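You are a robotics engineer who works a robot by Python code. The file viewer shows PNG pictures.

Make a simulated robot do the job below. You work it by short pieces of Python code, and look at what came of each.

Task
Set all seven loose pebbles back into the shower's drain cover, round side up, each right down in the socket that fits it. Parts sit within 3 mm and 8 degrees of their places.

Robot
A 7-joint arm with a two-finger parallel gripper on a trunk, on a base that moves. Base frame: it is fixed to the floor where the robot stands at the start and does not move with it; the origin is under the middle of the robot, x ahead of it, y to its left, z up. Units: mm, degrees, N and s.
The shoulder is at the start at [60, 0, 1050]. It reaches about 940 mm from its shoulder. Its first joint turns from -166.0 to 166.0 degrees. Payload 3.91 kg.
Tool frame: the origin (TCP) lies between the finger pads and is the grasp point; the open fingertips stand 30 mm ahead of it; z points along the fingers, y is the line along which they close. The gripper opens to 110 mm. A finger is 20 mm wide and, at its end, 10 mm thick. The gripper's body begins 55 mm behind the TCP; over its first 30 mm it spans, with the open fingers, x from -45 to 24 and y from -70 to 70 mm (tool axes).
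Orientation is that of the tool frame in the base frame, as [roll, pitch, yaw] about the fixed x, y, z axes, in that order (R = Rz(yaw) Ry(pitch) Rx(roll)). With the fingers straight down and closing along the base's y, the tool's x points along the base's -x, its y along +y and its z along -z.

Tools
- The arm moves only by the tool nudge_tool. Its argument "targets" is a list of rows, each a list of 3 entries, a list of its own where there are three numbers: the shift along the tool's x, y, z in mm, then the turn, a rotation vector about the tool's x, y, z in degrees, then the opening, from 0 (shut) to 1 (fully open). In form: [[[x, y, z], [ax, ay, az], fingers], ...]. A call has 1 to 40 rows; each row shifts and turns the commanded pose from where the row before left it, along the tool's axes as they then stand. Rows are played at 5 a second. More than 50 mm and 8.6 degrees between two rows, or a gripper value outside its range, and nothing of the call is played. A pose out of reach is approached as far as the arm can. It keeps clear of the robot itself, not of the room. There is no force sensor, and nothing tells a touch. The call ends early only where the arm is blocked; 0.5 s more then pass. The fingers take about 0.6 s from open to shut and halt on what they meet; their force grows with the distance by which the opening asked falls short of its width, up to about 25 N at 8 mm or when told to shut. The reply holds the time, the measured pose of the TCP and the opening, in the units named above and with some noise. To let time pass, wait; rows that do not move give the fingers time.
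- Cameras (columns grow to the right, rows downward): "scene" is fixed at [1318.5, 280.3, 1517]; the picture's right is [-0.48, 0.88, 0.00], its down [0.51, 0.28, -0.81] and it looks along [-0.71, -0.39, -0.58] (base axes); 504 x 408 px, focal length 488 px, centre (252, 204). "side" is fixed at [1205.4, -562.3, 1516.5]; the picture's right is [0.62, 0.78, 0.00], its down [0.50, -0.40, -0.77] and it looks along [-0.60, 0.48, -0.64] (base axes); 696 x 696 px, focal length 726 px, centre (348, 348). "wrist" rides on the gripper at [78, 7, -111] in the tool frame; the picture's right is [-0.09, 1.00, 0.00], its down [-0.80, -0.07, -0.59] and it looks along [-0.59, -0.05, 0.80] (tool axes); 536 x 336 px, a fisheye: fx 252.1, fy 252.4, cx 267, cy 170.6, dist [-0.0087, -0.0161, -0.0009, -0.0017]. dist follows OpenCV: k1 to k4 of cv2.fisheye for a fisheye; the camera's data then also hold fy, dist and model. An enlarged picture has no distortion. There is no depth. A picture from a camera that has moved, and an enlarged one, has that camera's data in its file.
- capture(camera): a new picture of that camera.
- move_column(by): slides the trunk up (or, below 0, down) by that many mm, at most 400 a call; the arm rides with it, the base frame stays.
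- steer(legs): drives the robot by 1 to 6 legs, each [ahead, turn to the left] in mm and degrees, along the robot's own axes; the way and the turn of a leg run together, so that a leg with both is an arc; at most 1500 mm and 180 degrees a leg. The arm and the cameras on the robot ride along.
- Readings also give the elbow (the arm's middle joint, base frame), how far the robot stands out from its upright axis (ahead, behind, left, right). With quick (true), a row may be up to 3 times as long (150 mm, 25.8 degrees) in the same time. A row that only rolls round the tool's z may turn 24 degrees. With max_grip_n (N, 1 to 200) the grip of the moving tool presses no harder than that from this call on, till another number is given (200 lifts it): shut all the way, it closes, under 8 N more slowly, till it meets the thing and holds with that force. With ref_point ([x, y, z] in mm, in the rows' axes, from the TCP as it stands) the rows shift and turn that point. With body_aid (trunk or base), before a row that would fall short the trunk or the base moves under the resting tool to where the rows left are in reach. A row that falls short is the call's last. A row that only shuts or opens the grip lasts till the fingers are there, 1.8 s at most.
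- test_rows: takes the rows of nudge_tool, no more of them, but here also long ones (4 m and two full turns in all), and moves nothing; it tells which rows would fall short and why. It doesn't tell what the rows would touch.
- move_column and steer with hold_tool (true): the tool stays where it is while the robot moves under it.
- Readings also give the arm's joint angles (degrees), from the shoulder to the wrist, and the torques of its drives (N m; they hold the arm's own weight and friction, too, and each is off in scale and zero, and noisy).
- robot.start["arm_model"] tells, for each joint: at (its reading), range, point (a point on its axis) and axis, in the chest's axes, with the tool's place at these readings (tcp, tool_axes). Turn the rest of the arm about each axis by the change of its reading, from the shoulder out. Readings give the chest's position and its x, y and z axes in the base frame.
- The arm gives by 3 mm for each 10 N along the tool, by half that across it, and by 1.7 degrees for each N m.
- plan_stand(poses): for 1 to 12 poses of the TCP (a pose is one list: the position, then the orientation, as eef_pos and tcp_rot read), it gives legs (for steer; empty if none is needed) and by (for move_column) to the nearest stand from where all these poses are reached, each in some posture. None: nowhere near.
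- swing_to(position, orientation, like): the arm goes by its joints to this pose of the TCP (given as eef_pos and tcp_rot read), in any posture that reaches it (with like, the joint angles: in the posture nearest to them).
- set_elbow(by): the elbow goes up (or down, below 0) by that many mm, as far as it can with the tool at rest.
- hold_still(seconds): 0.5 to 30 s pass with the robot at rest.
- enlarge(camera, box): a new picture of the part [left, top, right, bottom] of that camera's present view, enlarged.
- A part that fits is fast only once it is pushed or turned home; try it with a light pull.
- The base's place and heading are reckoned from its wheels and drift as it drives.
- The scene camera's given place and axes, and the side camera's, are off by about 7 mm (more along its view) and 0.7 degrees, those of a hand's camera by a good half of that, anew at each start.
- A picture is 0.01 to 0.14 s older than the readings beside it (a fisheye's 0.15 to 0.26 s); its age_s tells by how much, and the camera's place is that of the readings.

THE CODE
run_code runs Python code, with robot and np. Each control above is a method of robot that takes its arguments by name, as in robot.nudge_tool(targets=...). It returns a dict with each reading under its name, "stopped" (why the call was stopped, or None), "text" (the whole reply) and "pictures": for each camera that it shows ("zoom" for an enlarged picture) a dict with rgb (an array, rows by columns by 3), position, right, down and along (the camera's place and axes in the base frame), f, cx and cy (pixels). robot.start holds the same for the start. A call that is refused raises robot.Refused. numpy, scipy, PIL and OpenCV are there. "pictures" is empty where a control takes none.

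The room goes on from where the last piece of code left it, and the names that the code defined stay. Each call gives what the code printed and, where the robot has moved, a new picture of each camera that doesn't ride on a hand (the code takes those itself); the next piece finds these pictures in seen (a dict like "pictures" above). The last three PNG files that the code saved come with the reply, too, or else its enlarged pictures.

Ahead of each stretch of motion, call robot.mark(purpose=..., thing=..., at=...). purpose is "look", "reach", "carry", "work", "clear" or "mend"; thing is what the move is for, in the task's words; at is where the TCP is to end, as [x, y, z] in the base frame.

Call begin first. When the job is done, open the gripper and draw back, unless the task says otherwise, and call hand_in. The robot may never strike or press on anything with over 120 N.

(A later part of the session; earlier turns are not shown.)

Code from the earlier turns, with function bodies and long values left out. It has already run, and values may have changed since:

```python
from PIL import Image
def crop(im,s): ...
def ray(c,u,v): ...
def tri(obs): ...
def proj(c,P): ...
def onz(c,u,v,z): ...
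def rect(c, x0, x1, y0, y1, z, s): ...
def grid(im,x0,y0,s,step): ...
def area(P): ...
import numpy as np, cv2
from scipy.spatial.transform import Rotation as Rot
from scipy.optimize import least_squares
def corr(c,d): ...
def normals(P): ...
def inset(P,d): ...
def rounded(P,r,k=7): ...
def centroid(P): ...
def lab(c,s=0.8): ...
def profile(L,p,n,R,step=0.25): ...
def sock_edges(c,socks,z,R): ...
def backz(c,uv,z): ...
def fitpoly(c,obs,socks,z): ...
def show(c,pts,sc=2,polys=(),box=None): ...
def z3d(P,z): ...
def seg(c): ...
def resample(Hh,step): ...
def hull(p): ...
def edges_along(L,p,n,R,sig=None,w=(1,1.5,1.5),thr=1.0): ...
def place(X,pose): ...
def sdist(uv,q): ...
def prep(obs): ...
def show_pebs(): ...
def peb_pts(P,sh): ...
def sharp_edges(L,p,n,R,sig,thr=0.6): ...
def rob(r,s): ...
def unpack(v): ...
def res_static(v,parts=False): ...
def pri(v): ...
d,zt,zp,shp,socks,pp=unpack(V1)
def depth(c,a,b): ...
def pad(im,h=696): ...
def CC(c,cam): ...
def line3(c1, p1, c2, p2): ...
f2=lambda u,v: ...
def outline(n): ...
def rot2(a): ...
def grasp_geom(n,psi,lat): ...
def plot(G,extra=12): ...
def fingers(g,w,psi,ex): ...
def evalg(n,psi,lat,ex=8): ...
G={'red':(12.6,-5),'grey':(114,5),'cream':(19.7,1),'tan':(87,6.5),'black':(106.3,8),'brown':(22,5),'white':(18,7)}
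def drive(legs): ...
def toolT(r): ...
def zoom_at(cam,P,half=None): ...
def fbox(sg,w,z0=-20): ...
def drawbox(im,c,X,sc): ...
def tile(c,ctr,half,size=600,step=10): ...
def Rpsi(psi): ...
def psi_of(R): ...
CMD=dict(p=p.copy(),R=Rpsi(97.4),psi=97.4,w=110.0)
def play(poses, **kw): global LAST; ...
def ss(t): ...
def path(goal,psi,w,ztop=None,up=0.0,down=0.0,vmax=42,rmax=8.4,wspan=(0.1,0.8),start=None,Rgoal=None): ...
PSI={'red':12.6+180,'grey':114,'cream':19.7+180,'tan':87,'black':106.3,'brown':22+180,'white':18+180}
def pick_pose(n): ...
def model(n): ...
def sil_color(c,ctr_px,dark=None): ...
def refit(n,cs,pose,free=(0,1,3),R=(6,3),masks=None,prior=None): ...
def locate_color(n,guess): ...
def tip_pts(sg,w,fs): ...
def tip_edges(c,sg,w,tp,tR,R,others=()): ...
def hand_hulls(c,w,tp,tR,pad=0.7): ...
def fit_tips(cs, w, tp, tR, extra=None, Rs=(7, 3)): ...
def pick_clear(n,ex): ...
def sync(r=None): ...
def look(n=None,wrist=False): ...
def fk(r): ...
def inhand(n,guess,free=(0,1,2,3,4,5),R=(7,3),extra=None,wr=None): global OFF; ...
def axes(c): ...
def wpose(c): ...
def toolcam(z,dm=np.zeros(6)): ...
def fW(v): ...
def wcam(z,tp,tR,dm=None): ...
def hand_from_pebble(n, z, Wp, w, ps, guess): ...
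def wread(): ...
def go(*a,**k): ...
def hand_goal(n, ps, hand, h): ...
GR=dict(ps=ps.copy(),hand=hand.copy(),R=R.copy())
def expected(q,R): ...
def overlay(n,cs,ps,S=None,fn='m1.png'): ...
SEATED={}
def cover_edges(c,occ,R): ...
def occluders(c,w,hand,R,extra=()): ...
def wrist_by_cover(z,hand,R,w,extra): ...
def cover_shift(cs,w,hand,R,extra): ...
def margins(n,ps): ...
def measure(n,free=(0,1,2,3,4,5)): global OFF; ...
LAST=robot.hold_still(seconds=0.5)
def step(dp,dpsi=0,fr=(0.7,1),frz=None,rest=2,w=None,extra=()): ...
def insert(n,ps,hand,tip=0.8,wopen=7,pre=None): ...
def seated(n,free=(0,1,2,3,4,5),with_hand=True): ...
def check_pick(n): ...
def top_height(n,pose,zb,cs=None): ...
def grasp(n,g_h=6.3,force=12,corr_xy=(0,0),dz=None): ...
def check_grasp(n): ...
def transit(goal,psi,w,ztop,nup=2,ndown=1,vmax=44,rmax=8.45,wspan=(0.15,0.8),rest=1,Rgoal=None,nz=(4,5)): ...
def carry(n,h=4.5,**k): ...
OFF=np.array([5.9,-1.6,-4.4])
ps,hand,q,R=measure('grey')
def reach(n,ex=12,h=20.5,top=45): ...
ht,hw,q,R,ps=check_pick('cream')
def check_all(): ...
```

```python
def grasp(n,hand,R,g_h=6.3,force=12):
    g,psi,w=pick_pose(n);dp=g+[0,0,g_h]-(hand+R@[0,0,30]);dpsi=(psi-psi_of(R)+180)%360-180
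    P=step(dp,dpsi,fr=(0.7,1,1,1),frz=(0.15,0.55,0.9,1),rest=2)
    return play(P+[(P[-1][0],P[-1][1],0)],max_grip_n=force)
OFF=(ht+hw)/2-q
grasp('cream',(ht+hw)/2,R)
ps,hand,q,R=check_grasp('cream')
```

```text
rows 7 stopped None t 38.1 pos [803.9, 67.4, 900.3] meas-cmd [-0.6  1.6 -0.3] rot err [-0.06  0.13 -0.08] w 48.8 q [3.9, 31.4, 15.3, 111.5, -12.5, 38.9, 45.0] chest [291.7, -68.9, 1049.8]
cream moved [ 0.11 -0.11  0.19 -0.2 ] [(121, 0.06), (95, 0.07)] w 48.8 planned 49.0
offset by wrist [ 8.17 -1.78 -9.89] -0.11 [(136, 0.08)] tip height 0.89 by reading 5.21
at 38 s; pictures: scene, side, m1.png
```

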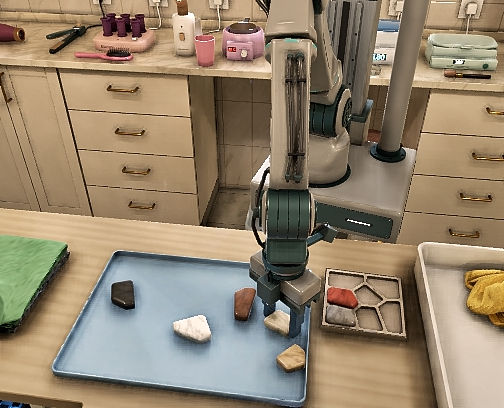

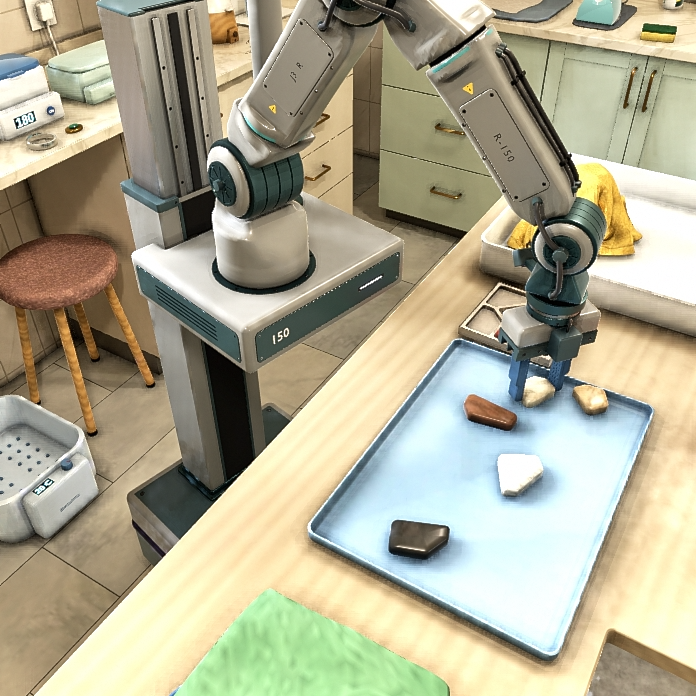

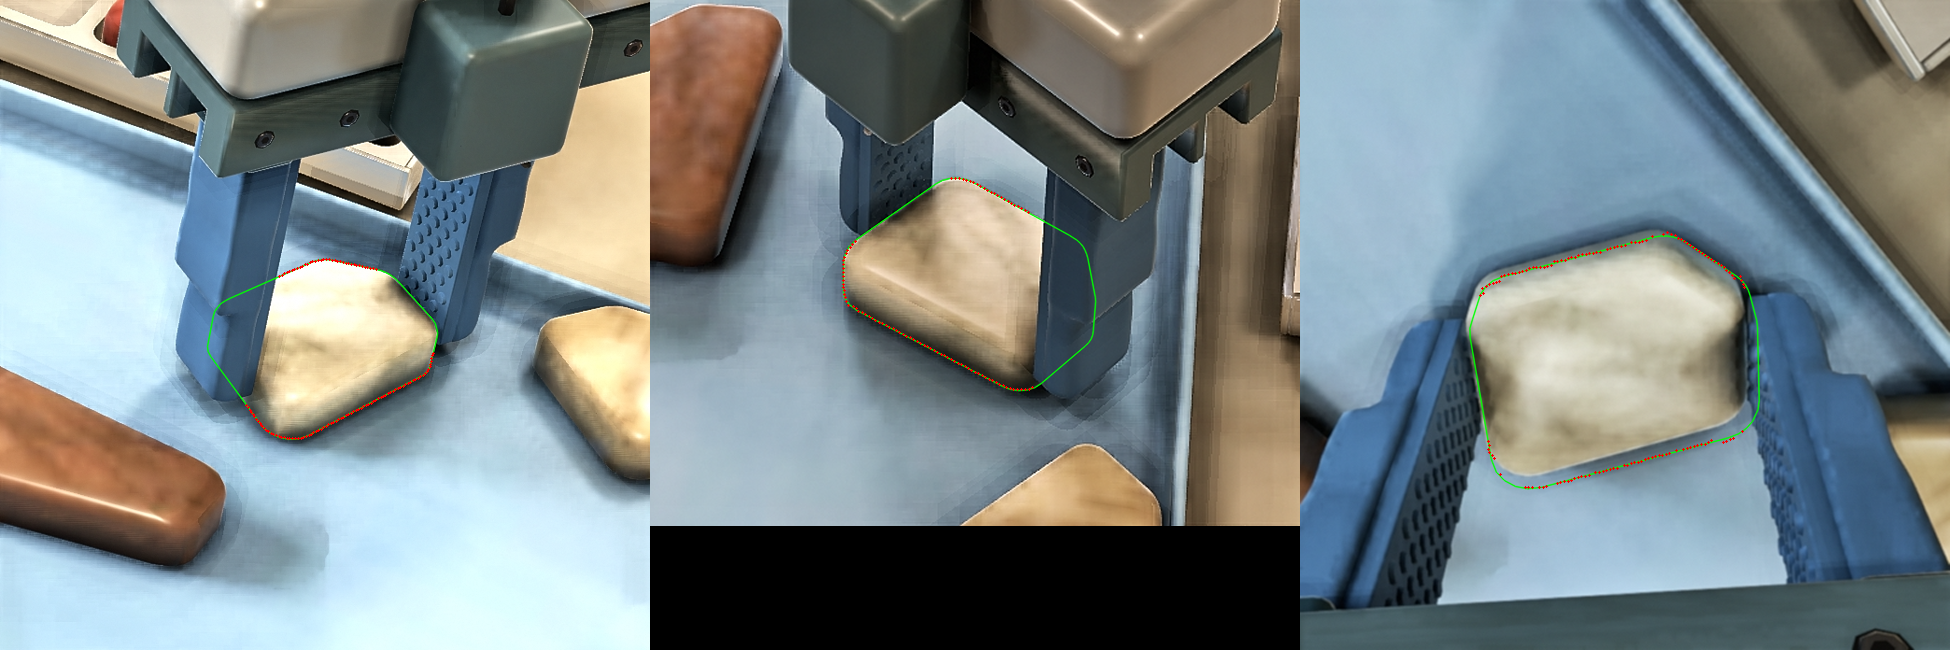

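```python
def coarse(n,c,pose,masks,rng=4.0):
    L=lab(c,1.0)*np.array([1,1.5,1.5]);gx=np.gradient(L,axis=1);gy=np.gradient(L,axis=0)
    p_,nn=resample(hull(proj(c,place(model(n),pose))),4);ok=np.ones(len(p_),bool)
    for Hh in masks:ok&=sdist(Hh,p_)>4
    p_,nn=p_[ok],nn[ok];k=c['f']/((np.array(pose[:3])-c['position'])@c['along']);best=(-1,)
    Hh_,Ww=L.shape[:2]
    for du in np.arange(-rng*k,rng*k,1.0):
        for dv in np.arange(-rng*k,rng*k,1.0):
            u=np.clip((p_[:,0]+du).astype(int),0,Ww-1);v=np.clip((p_[:,1]+dv).astype(int),0,Hh_-1)
            s=np.sqrt(np.linalg.norm(gx[v,u]*nn[:,:1]+gy[v,u]*nn[:,1:],axis=1)).mean()
            if s>best[0]:best=(s,du,dv)
    uv=proj(c,pose[:3]);X=onz(c,uv[0]+best[1],uv[1]+best[2],pose[2]);out=np.array(pose,float);out[:3]=X;return out
def hand_from_pebble(n,z,Wp,w,ps,guess):
    q,R=wpose(Wp);c=wcam(z,guess,R);m=hand_hulls(c,w,guess,R,0.3)
    p1=coarse(n,c,np.array(ps,float),m)
    ps2,S,e=refit(n,[c],p1,free=(0,1,2,3),R=(4,3,2),masks=[m])
    return guess-(ps2[:3]-np.array(ps[:3])),ps2,S,e,c
ps,hand,q,R=check_grasp('cream');print(q,CMD['p'],fk(LAST))
cs=[CC(zoom_at(cam,np.array(pp['cream'][:3])+[0,0,12]),cam) for cam in('side','scene')]
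f_=fit_tips(cs,48.8,hand,R,extra=[hull(proj(c,place(model('cream'),ps))) for c in cs],Rs=(3,2));print(f_[0]-q,f_[1],f_[3],f_[0][2]-30-zp)
```

```text
cream moved [ 0.12 -0.11  0.2  -0.22] [(121, 0.06), (95, 0.07)] w 48.8 planned 49.0
offset by wrist [ 8.01 -0.2  -5.  ] 0.15 [(168, 0.05)] tip height 5.78 by reading 5.21
[802.808  66.212 900.273] [804.483  65.758 900.552] [803.857  65.119 900.1  ]
[ 8.083 -0.157 -5.318] -0.6434223228270622 0.11 5.658426261412387
at 38 s; pictures: m1.png
```

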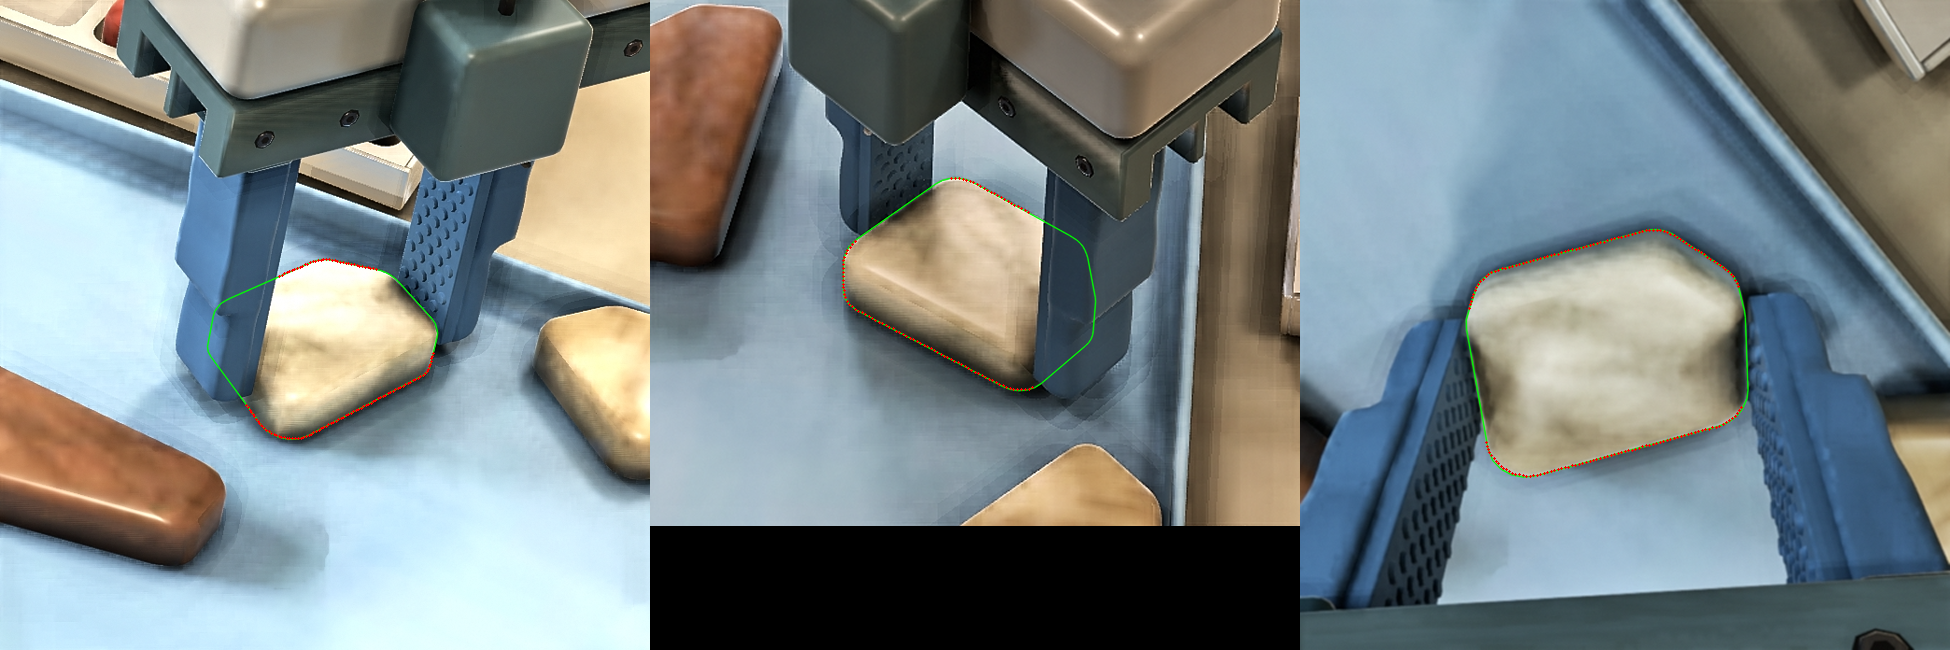

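```python
OFF=np.array([6.3,-1.1,-4.8])
def wread():
    Wp=robot.capture(camera='wrist')['pictures']['wrist'];q,R=wpose(Wp);q2,R2=toolT(LAST)
    return (q+q2+fk(LAST)+[0.4,0.4,0.5])/3,R,Wp
def wrist_by_cover(z,hand,R,w,extra):
    v=np.zeros(4)
    def cam(v):return wcam(z,hand+v[:3],Rot.from_rotvec([0,0,np.radians(v[3])]).as_matrix()@R)
    for Rr in (12,6,3):
        c=cam(v);P3,Q,Nn=cover_edges(c,occluders(c,w,hand+v[:3],R,[(o,np.r_[np.array(p_[:3])+v[:3],p_[3:]]) for o,p_ in extra]),Rr)
        r=least_squares(lambda v:np.r_[np.sum((proj(cam(v),P3)-Q)*Nn,1)*160/z['f'],v/[4,4,4,1]],v,loss='soft_l1',f_scale=0.1);v=r.x
    return v,cam(v),len(P3),round(float(np.median(np.abs(r.fun))),2)
def carry(n,h=5.0,**k):
    ps,hand=GR['ps'],GR['hand'];CMD['p']=hand-OFF
    hg,da=hand_goal(n,ps,hand,h);print(hg,da,CMD['psi']+da)
    robot.mark(purpose='carry',thing=n+' pebble',at=(hg-OFF-[0,0,h+5]).round().tolist())
    return play(transit(hg-OFF,CMD['psi']+da,0,CMD['p'][2]+42,nup=2,ndown=2,rest=3,vmax=42,**k))
carry('cream')
ps,hand,q,R=measure('cream')
```

```text
[731.347 191.402 909.479] 128.45061871390362 199.92750702249265
rows 26 stopped None t 43.4 pos [726.2, 191.4, 916.2] meas-cmd [ 1.2 -1.1  1.9] rot err [-0.13  0.06  0.07] w 48.1 q [9.2, 34.7, 45.5, 115.0, -35.2, 44.9, -45.3] chest [291.7, -68.9, 1049.5]
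cmd err [ 0.96 -0.68  1.92] [-0.11 -0.01  0.03] | hand by cover [0.33 0.38 0.4  0.04] 146 0.05 | cover shift [array([0.08, 0.08]), array([0.03, 0.07])]
expected [ 1.22 -0.28  7.32] 0.03 | fitted [0.91 0.16 6.2 ] [0.47 0.99 0.89] [(140, 0.06), (94, 0.07), (162, 0.11)] 
margins [0.57 0.01 1.22 1.87 1.37] tips above cover 13.11 w 48.1
at 43 s; pictures: scene, side, m1.png, w.png
```

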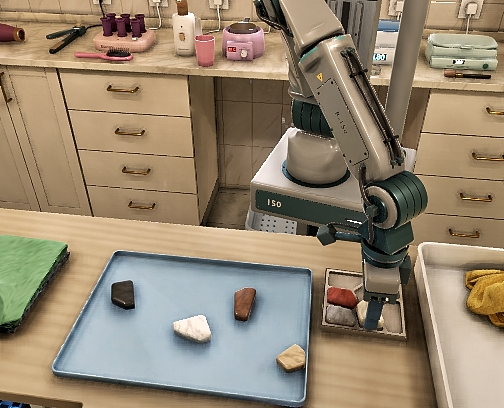

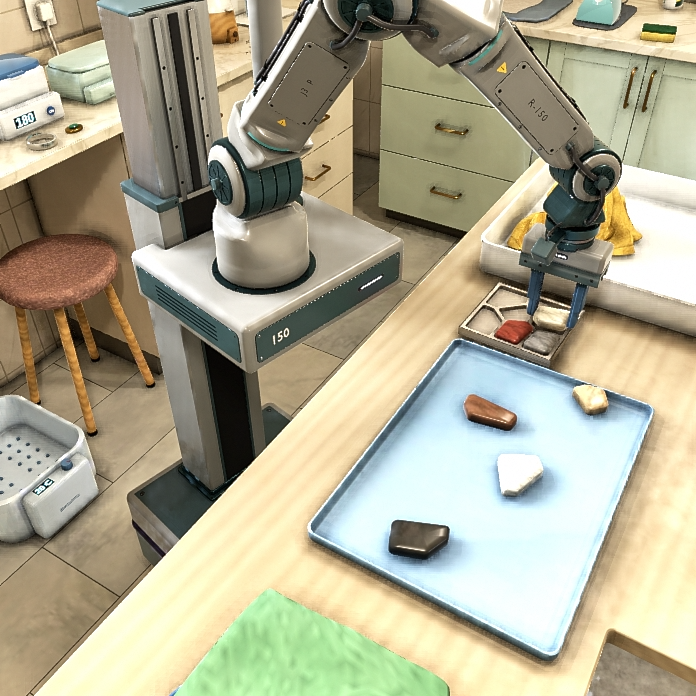

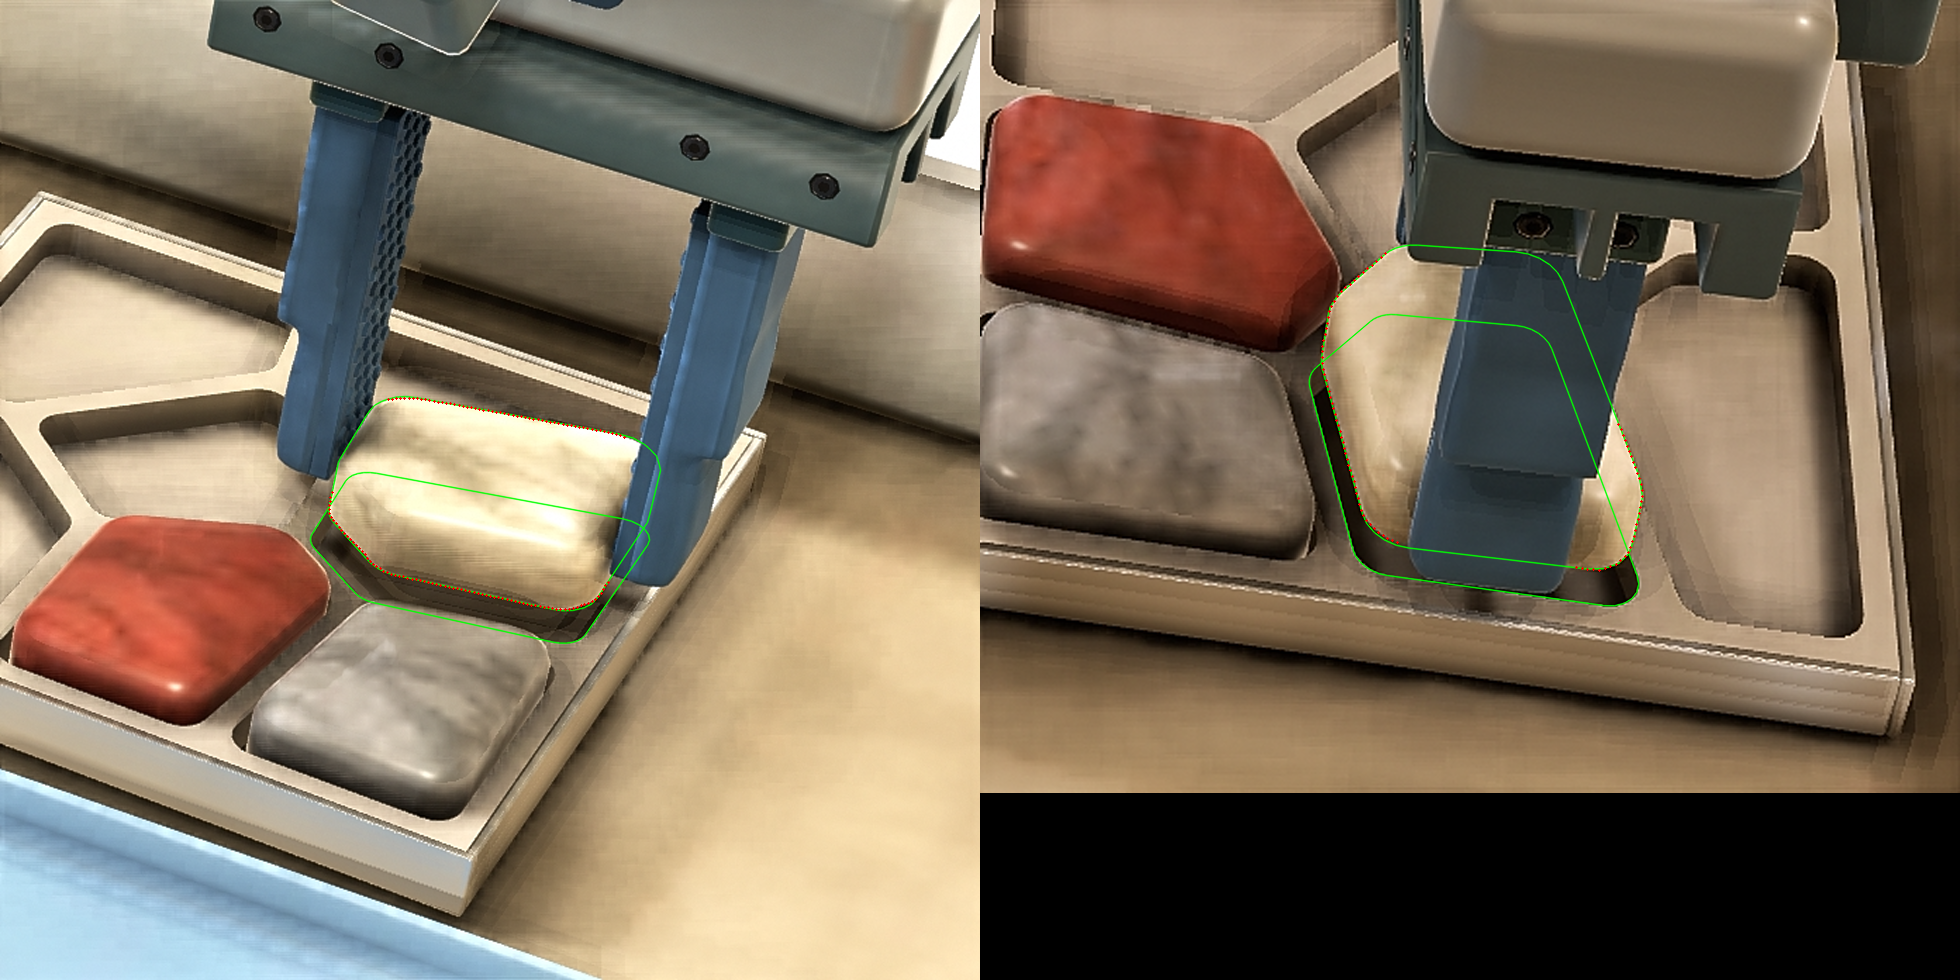

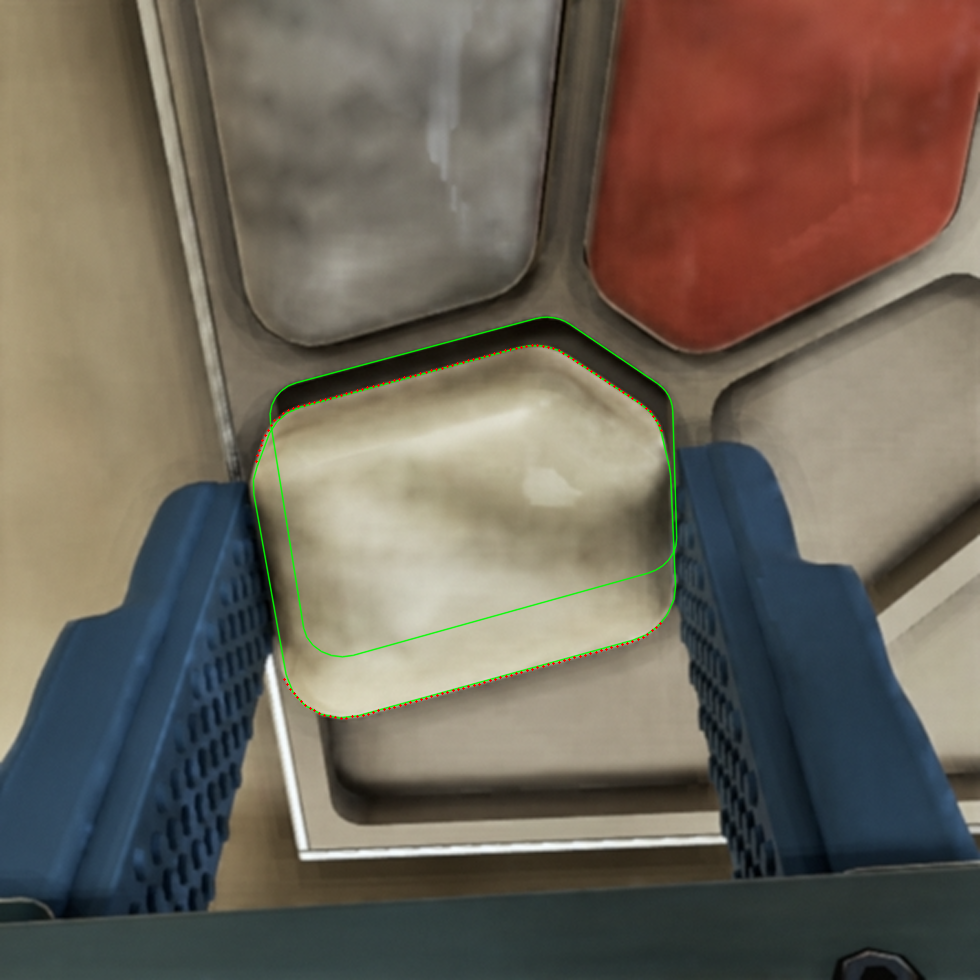

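```python
print('grey/red tops',[top_height(n,SEATED[n],zt-7) for n in ('red','grey')])
insert('cream',ps,hand,tip=1.3,wopen=5)
pz=seated('cream',free=(0,1,2,3))
```

```text
grey/red tops [(0.76, 16.0), (0.9, 16.0)]
insert by [ -0.922  -0.156 -11.806] -0.47
rows 9 stopped None t 45.7 pos [722.8, 189.0, 904.1] meas-cmd [-1.3 -3.3  1.6] rot err [-0.03 -0.22 -0.05] w 54.6 q [8.9, 35.9, 45.2, 115.9, -37.4, 43.4, -42.9] chest [291.7, -68.9, 1050.2]
hand by cover [ 1.06  0.41  1.56 -0.14] 184 0.06 tips above cover 2.33
cream off its place by [-0.96 -0.54  0.55 -0.46  0.    0.  ] [(84, 0.06), (28, 0.02), (113, 0.05)]
at 46 s; pictures: scene, side, m1.png, w.png
```

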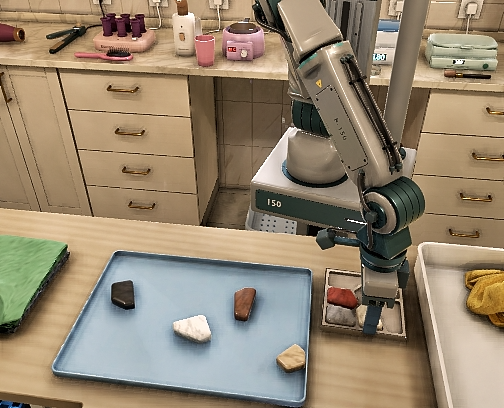

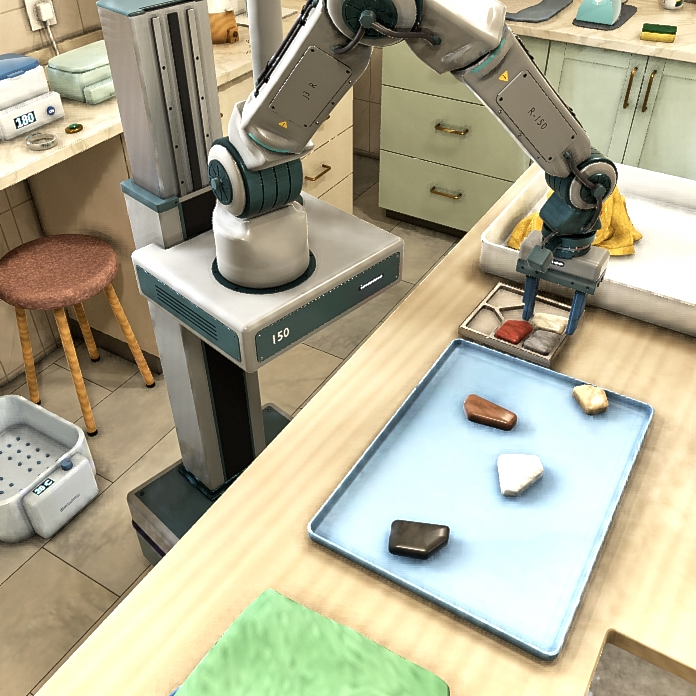

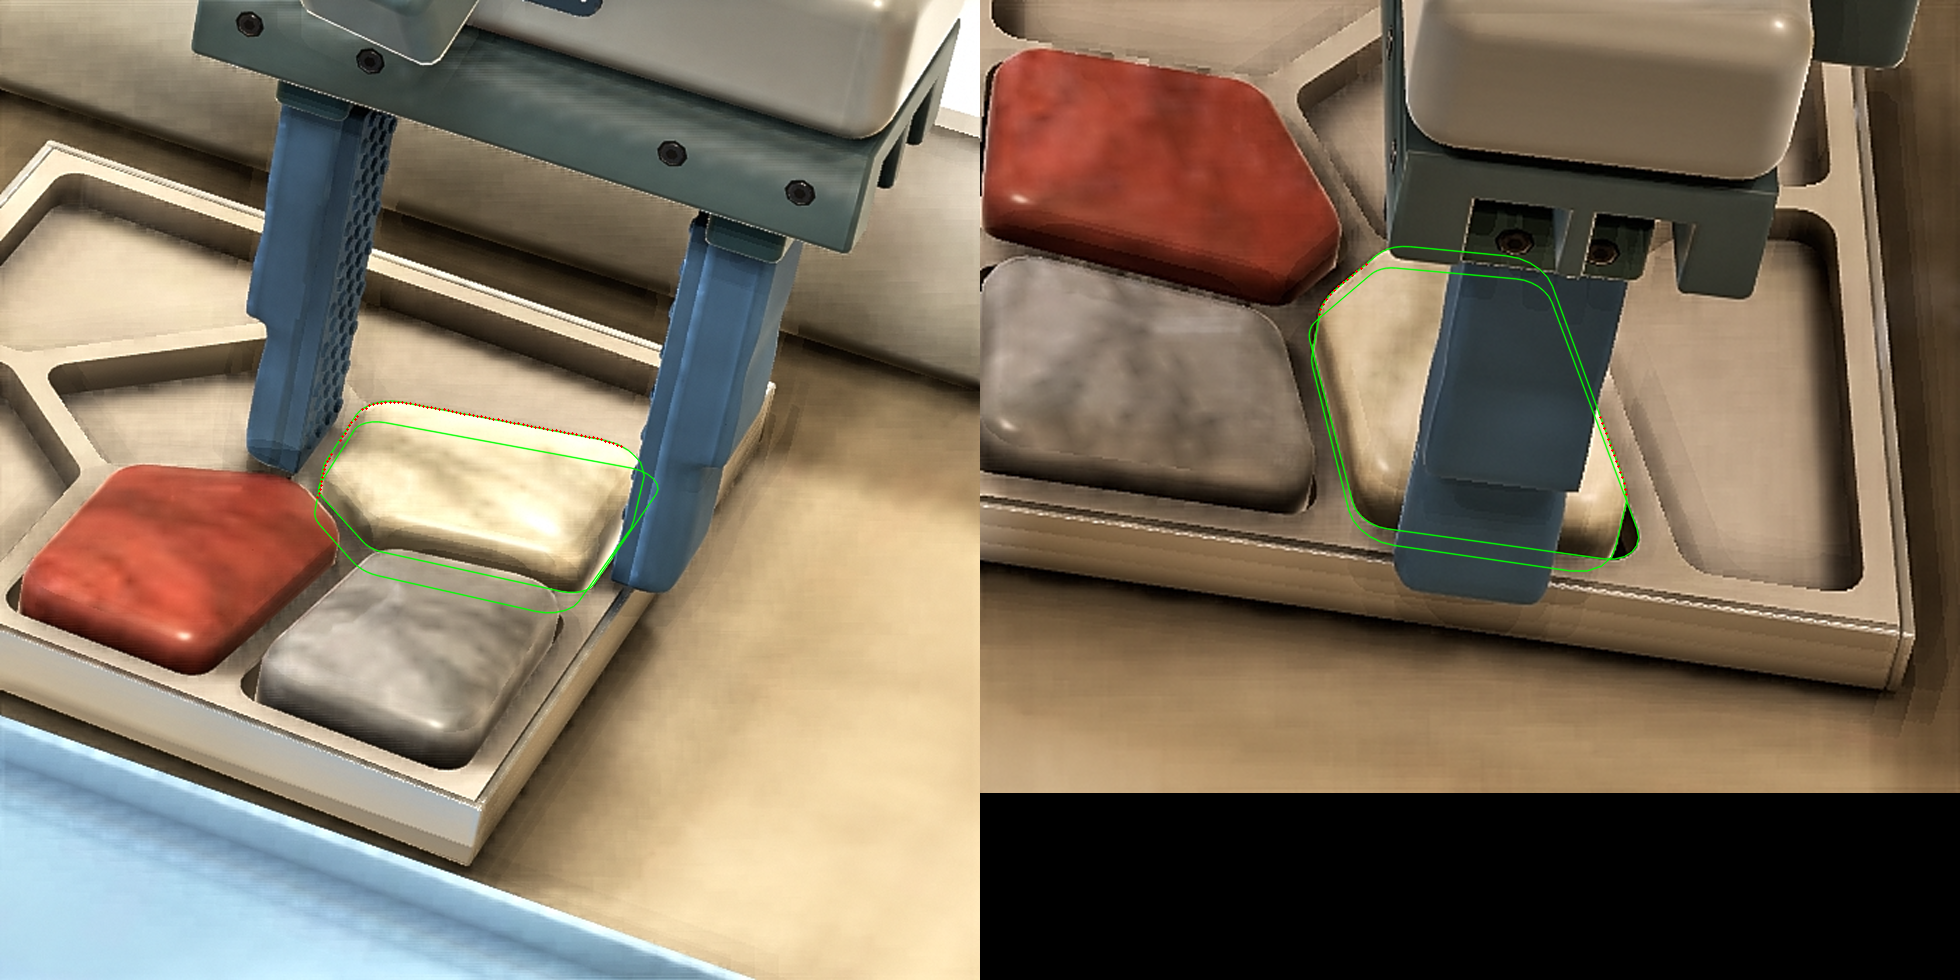

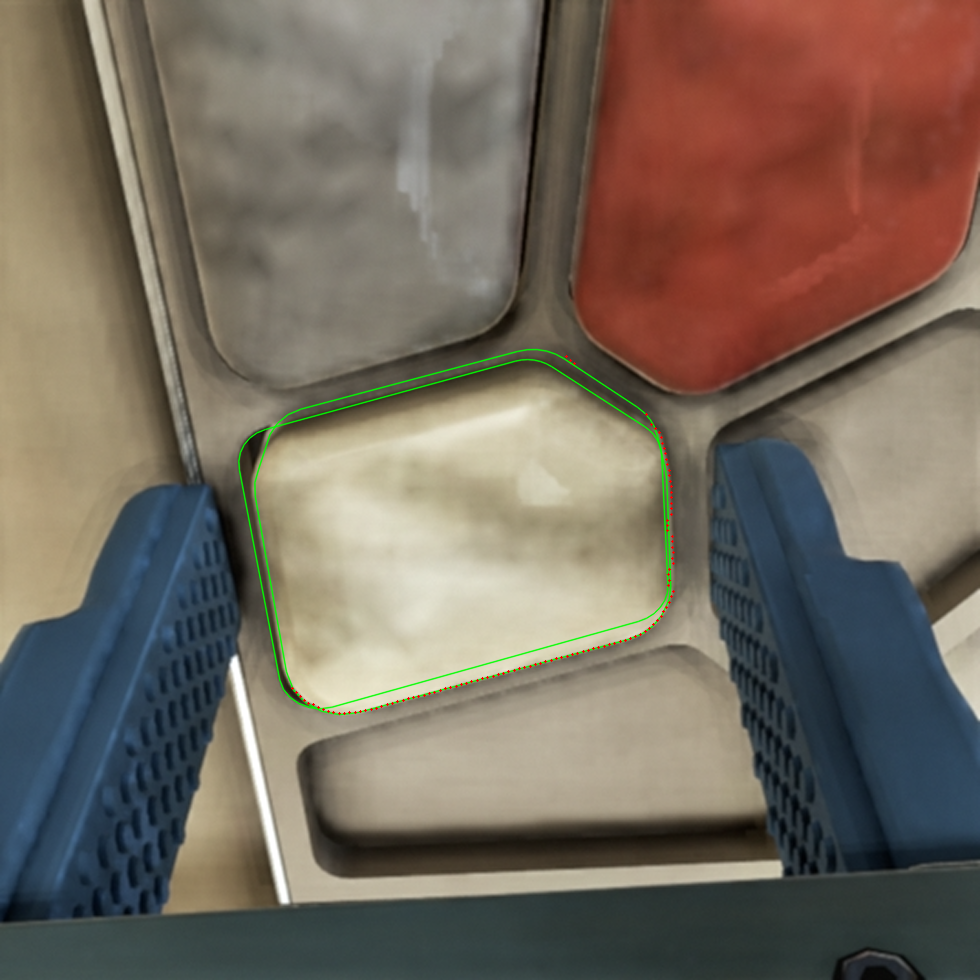

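```python
SEATED['cream']=np.r_[pz[:2],zt-6.5,pz[3]]
for n in SEATED:SEATED[n][2]=zt-6.5
print(evalg('tan',*G['tan'],9))
reach('tan',ex=9)
ht,hw,q,R,ps=check_pick('tan')
cs=check_all()
```

```text
{'w': 48.7, 'ct': (-0.5, 2.6), 'fa': 6, 'off': 1.0, 'rim': 5.0, 'nb': {'red': 4.7}}
to [859.718 105.432 914.597] 181.33456148078267 57.699360430167445
rows 12 stopped None t 48.2 pos [860.6, 107.2, 912.6] meas-cmd [ 0.9  1.8 -2. ] rot err [-0.2  -0.2   0.07] w 56.8 q [16.3, 42.8, 39.0, 97.3, -33.2, 51.7, -47.7] chest [291.7, -68.9, 1050.2]
tan moved [ 0.06  0.02  0.   -0.22] [(184, 0.06), (90, 0.07)]
cmd err [ 0.97  1.57 -1.32] [ 0.05 -0.21 -0.12] offset by tips [ 6.96 -0.86 -5.21] -0.0 0.07
offset by wrist [ 6.93 -0.64 -5.76] -0.09 [(204, 0.07)]
tips - grasp point [ 1.75  1.84 18.77] dpsi -0.12
red top above socket floor (0.8, 16.0)
grey top above socket floor (0.94, 16.0)
cream top above socket floor (0.15, 17.375)
at 48 s; pictures: scene, side, m1.png, c1.png
```

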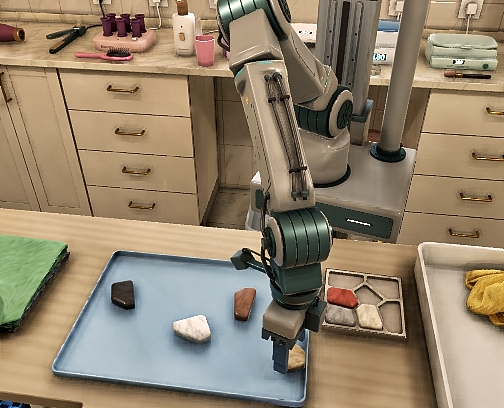

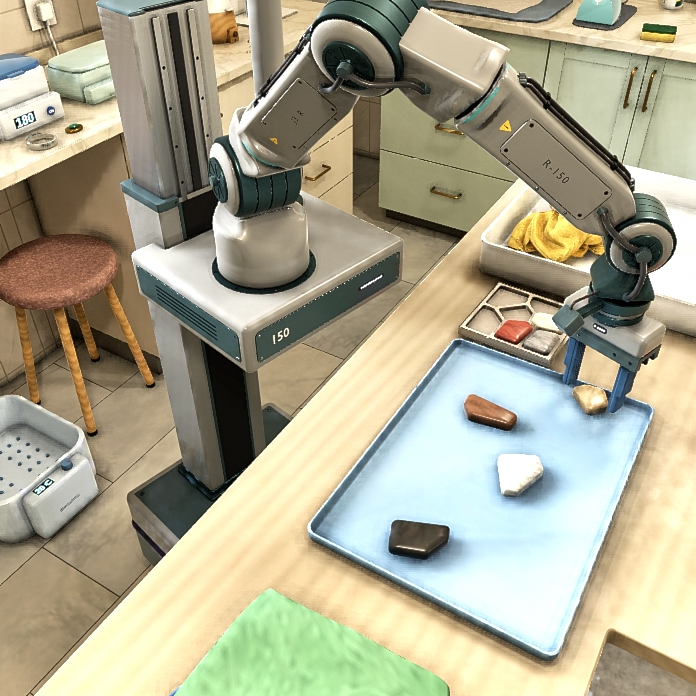

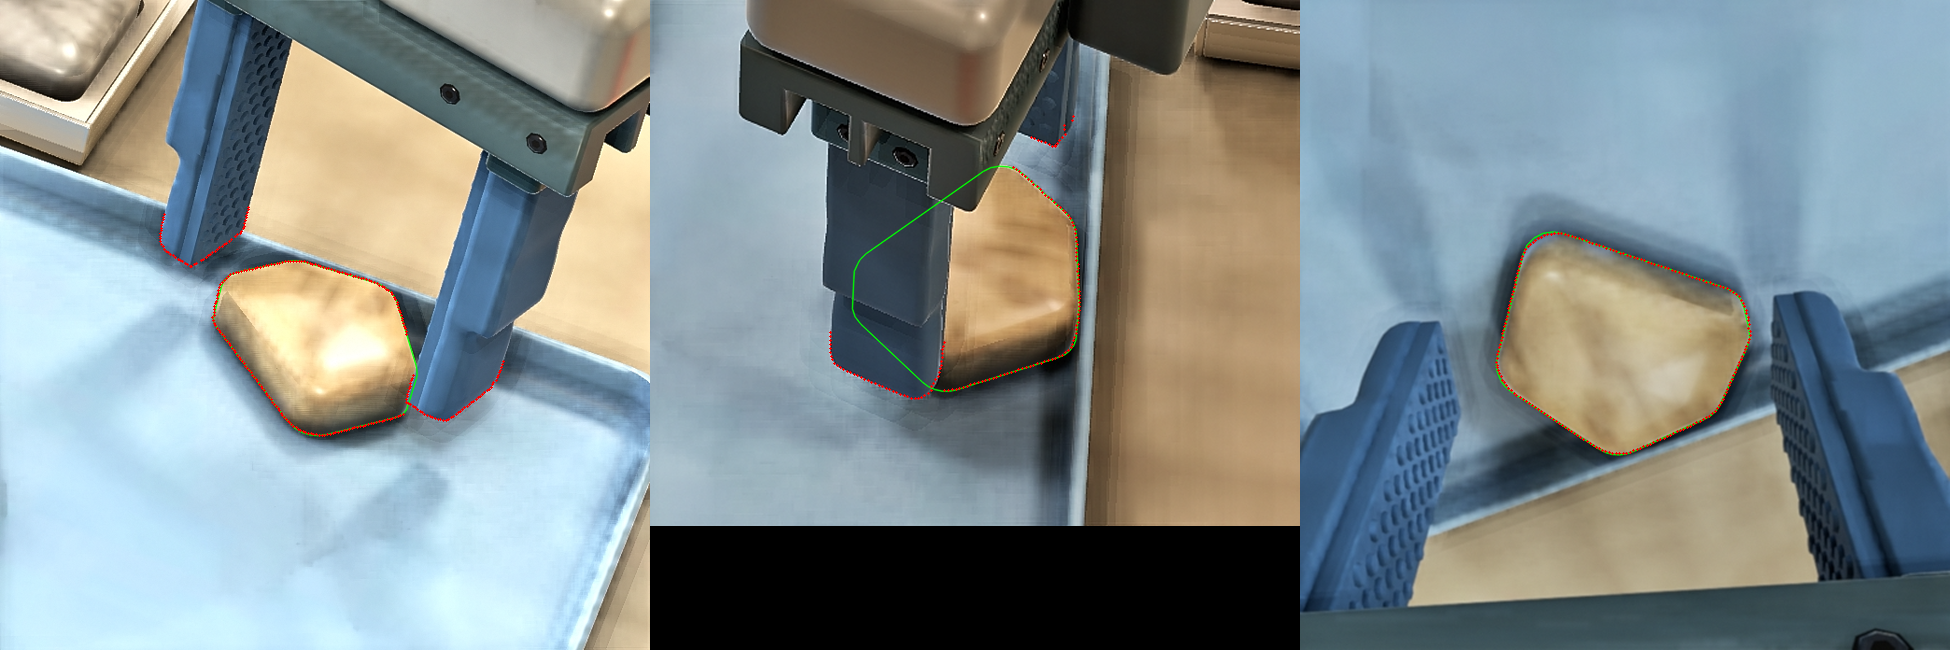

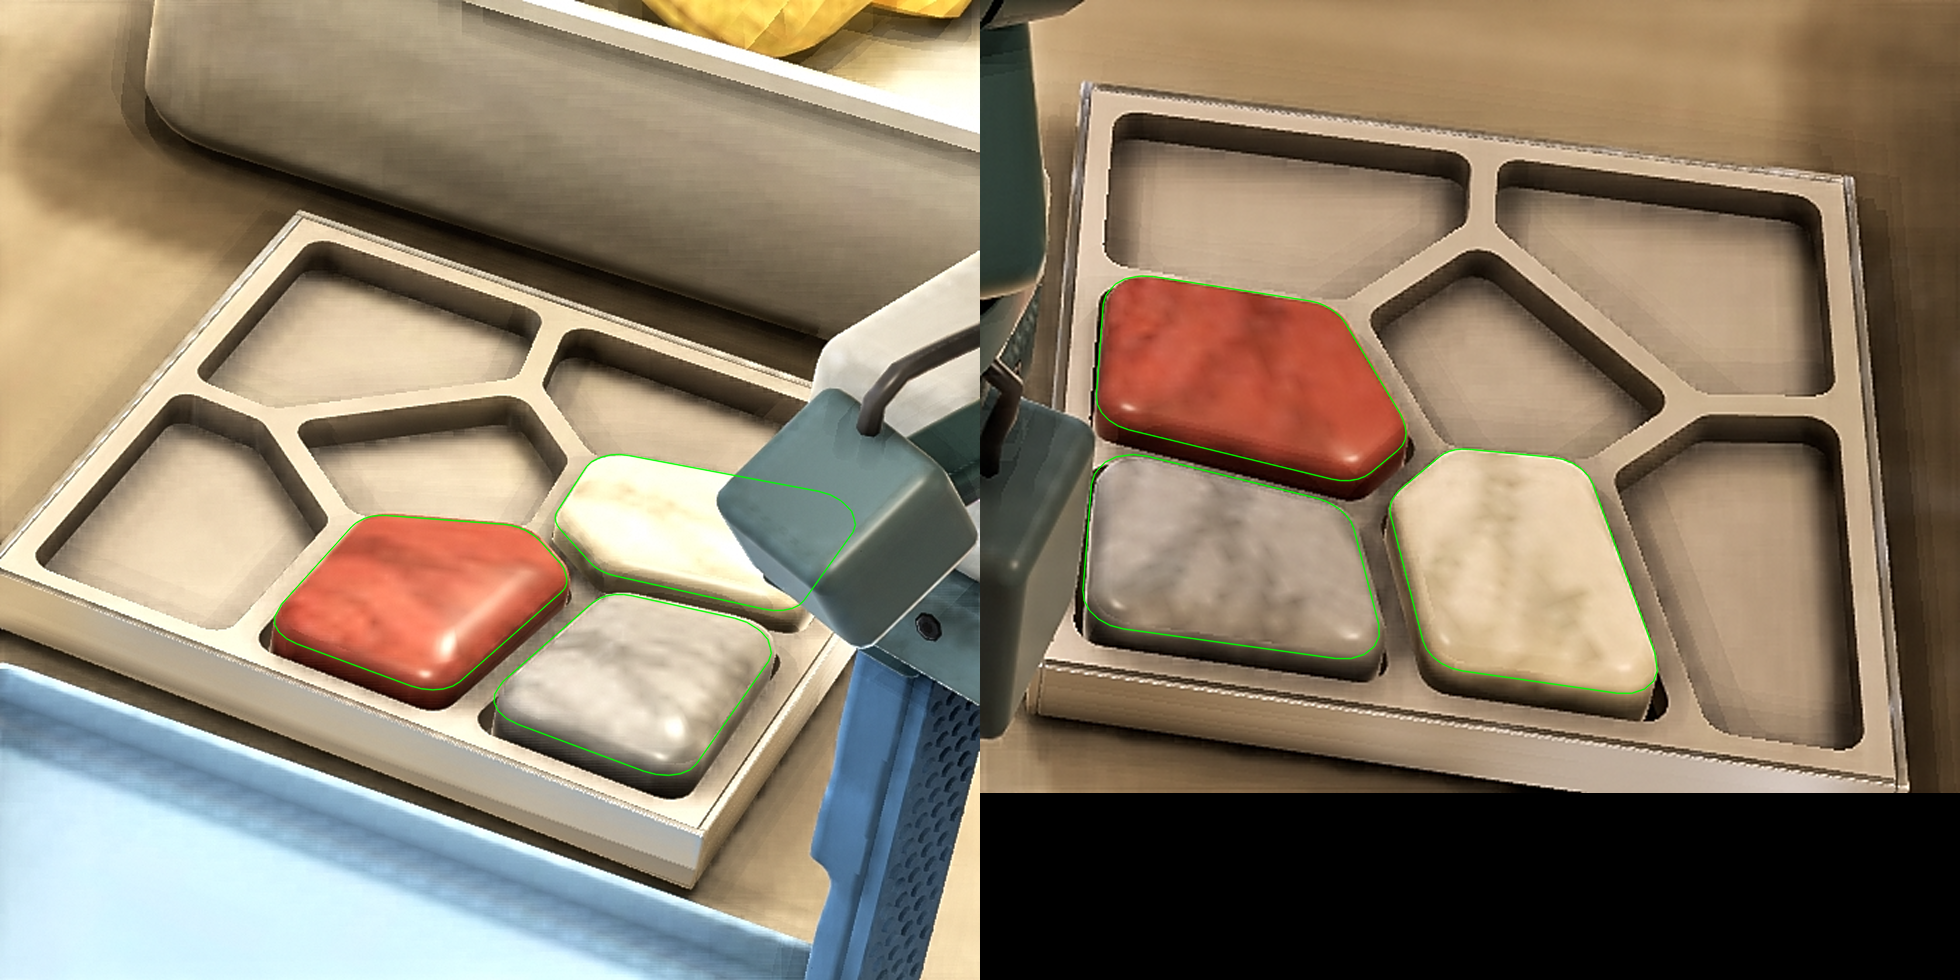

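```python
def grasp(n,hand,R,g_h=6.3,force=12,gain=0.75):
    g,psi,w=pick_pose(n);dp=g+[0,0,g_h]-(hand+R@[0,0,30]);dp[:2]*=gain;dpsi=(psi-psi_of(R)+180)%360-180
    P=step(dp,dpsi,fr=(0.7,1,1,1),frz=(0.15,0.55,0.9,1),rest=2)
    return play(P+[(P[-1][0],P[-1][1],0)],max_grip_n=force)
grasp('tan',(ht+hw)/2,R,g_h=6.0)
ps,hand,q,R=check_grasp('tan');print(hand-pick_pose('tan')[0])
```

```text
rows 7 stopped None t 50.3 pos [859.4, 104.1, 901.7] meas-cmd [ 1.   0.1 -0.4] rot err [-0.19 -0.2  -0.05] w 48.1 q [16.0, 43.5, 38.2, 98.1, -33.9, 50.2, -47.2] chest [291.7, -69.0, 1050.2]
tan moved [ 0.01  0.02  0.04 -0.19] [(127, 0.06), (78, 0.06)] w 48.1 planned 48.7
offset by wrist [ 5.84 -0.24 -6.29] 0.01 [(178, 0.06)] tip height 6.33 by reading 7.82
[-0.307  0.381 36.379]
at 50 s; pictures: scene, side, m1.png
```

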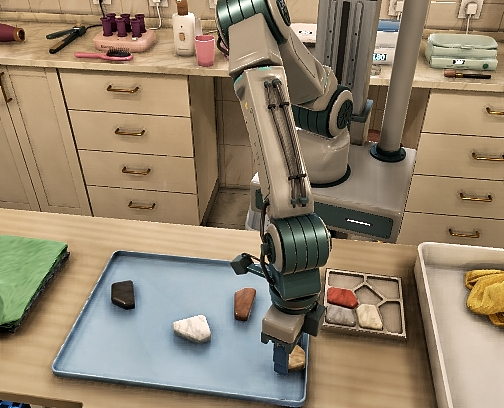

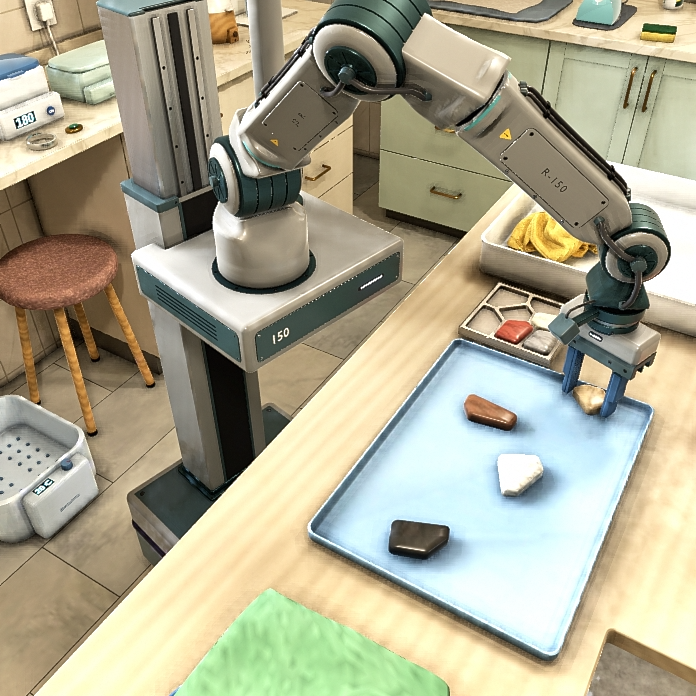

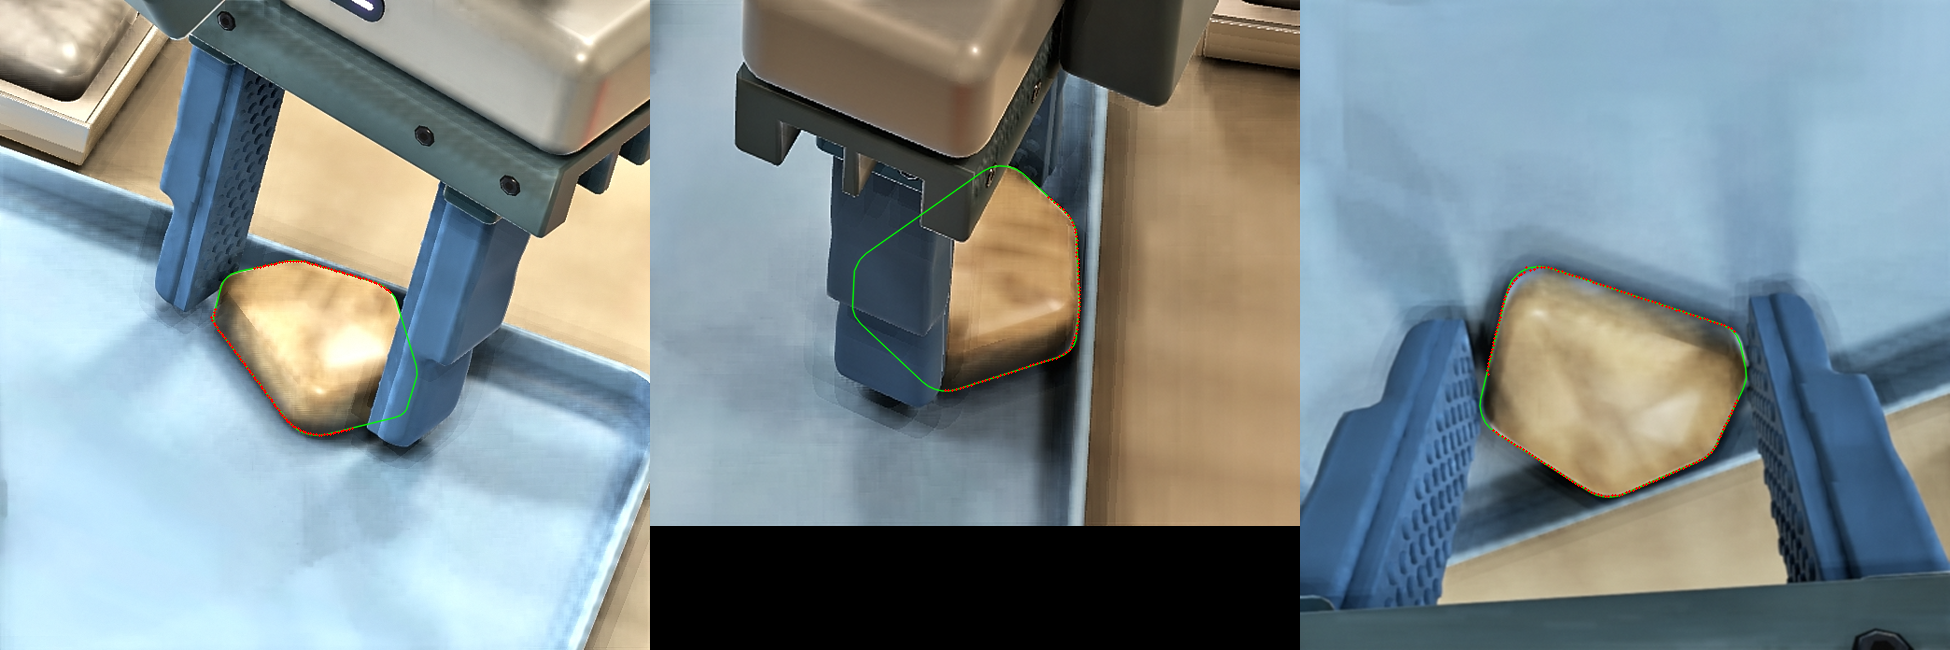

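```python
carry('tan',h=4.5)
ps,hand,q,R=measure('tan')
```

```text
[676.806 176.154 909.531] -94.14531401219938 87.30539738020354
rows 21 stopped None t 54.6 pos [668.0, 174.5, 915.3] meas-cmd [-2.5 -2.8  1. ] rot err [-0.2  -0.09  0.39] w 48.1 q [-10.6, 22.3, 21.9, 125.6, -14.7, 34.6, 52.8] chest [291.3, -68.1, 1049.2]
cmd err [-2.88 -1.82  0.63] [-0.33  0.06  0.36] | hand by cover [ 1.29  1.26 -0.14 -0.1 ] 254 0.05 | cover shift [array([0.09, 0.11]), array([0.03, 0.06])]
expected [-1.56 -0.54  5.  ] 0.42 | fitted [-0.96 -0.17  3.91] [0.39 0.52 0.14] [(98, 0.13), (128, 0.08), (174, 0.1)] 
margins [1.46 1.91 1.57 0.12 0.38] tips above cover 11.33 w 48.1
at 55 s; pictures: scene, side, m1.png, w.png
```

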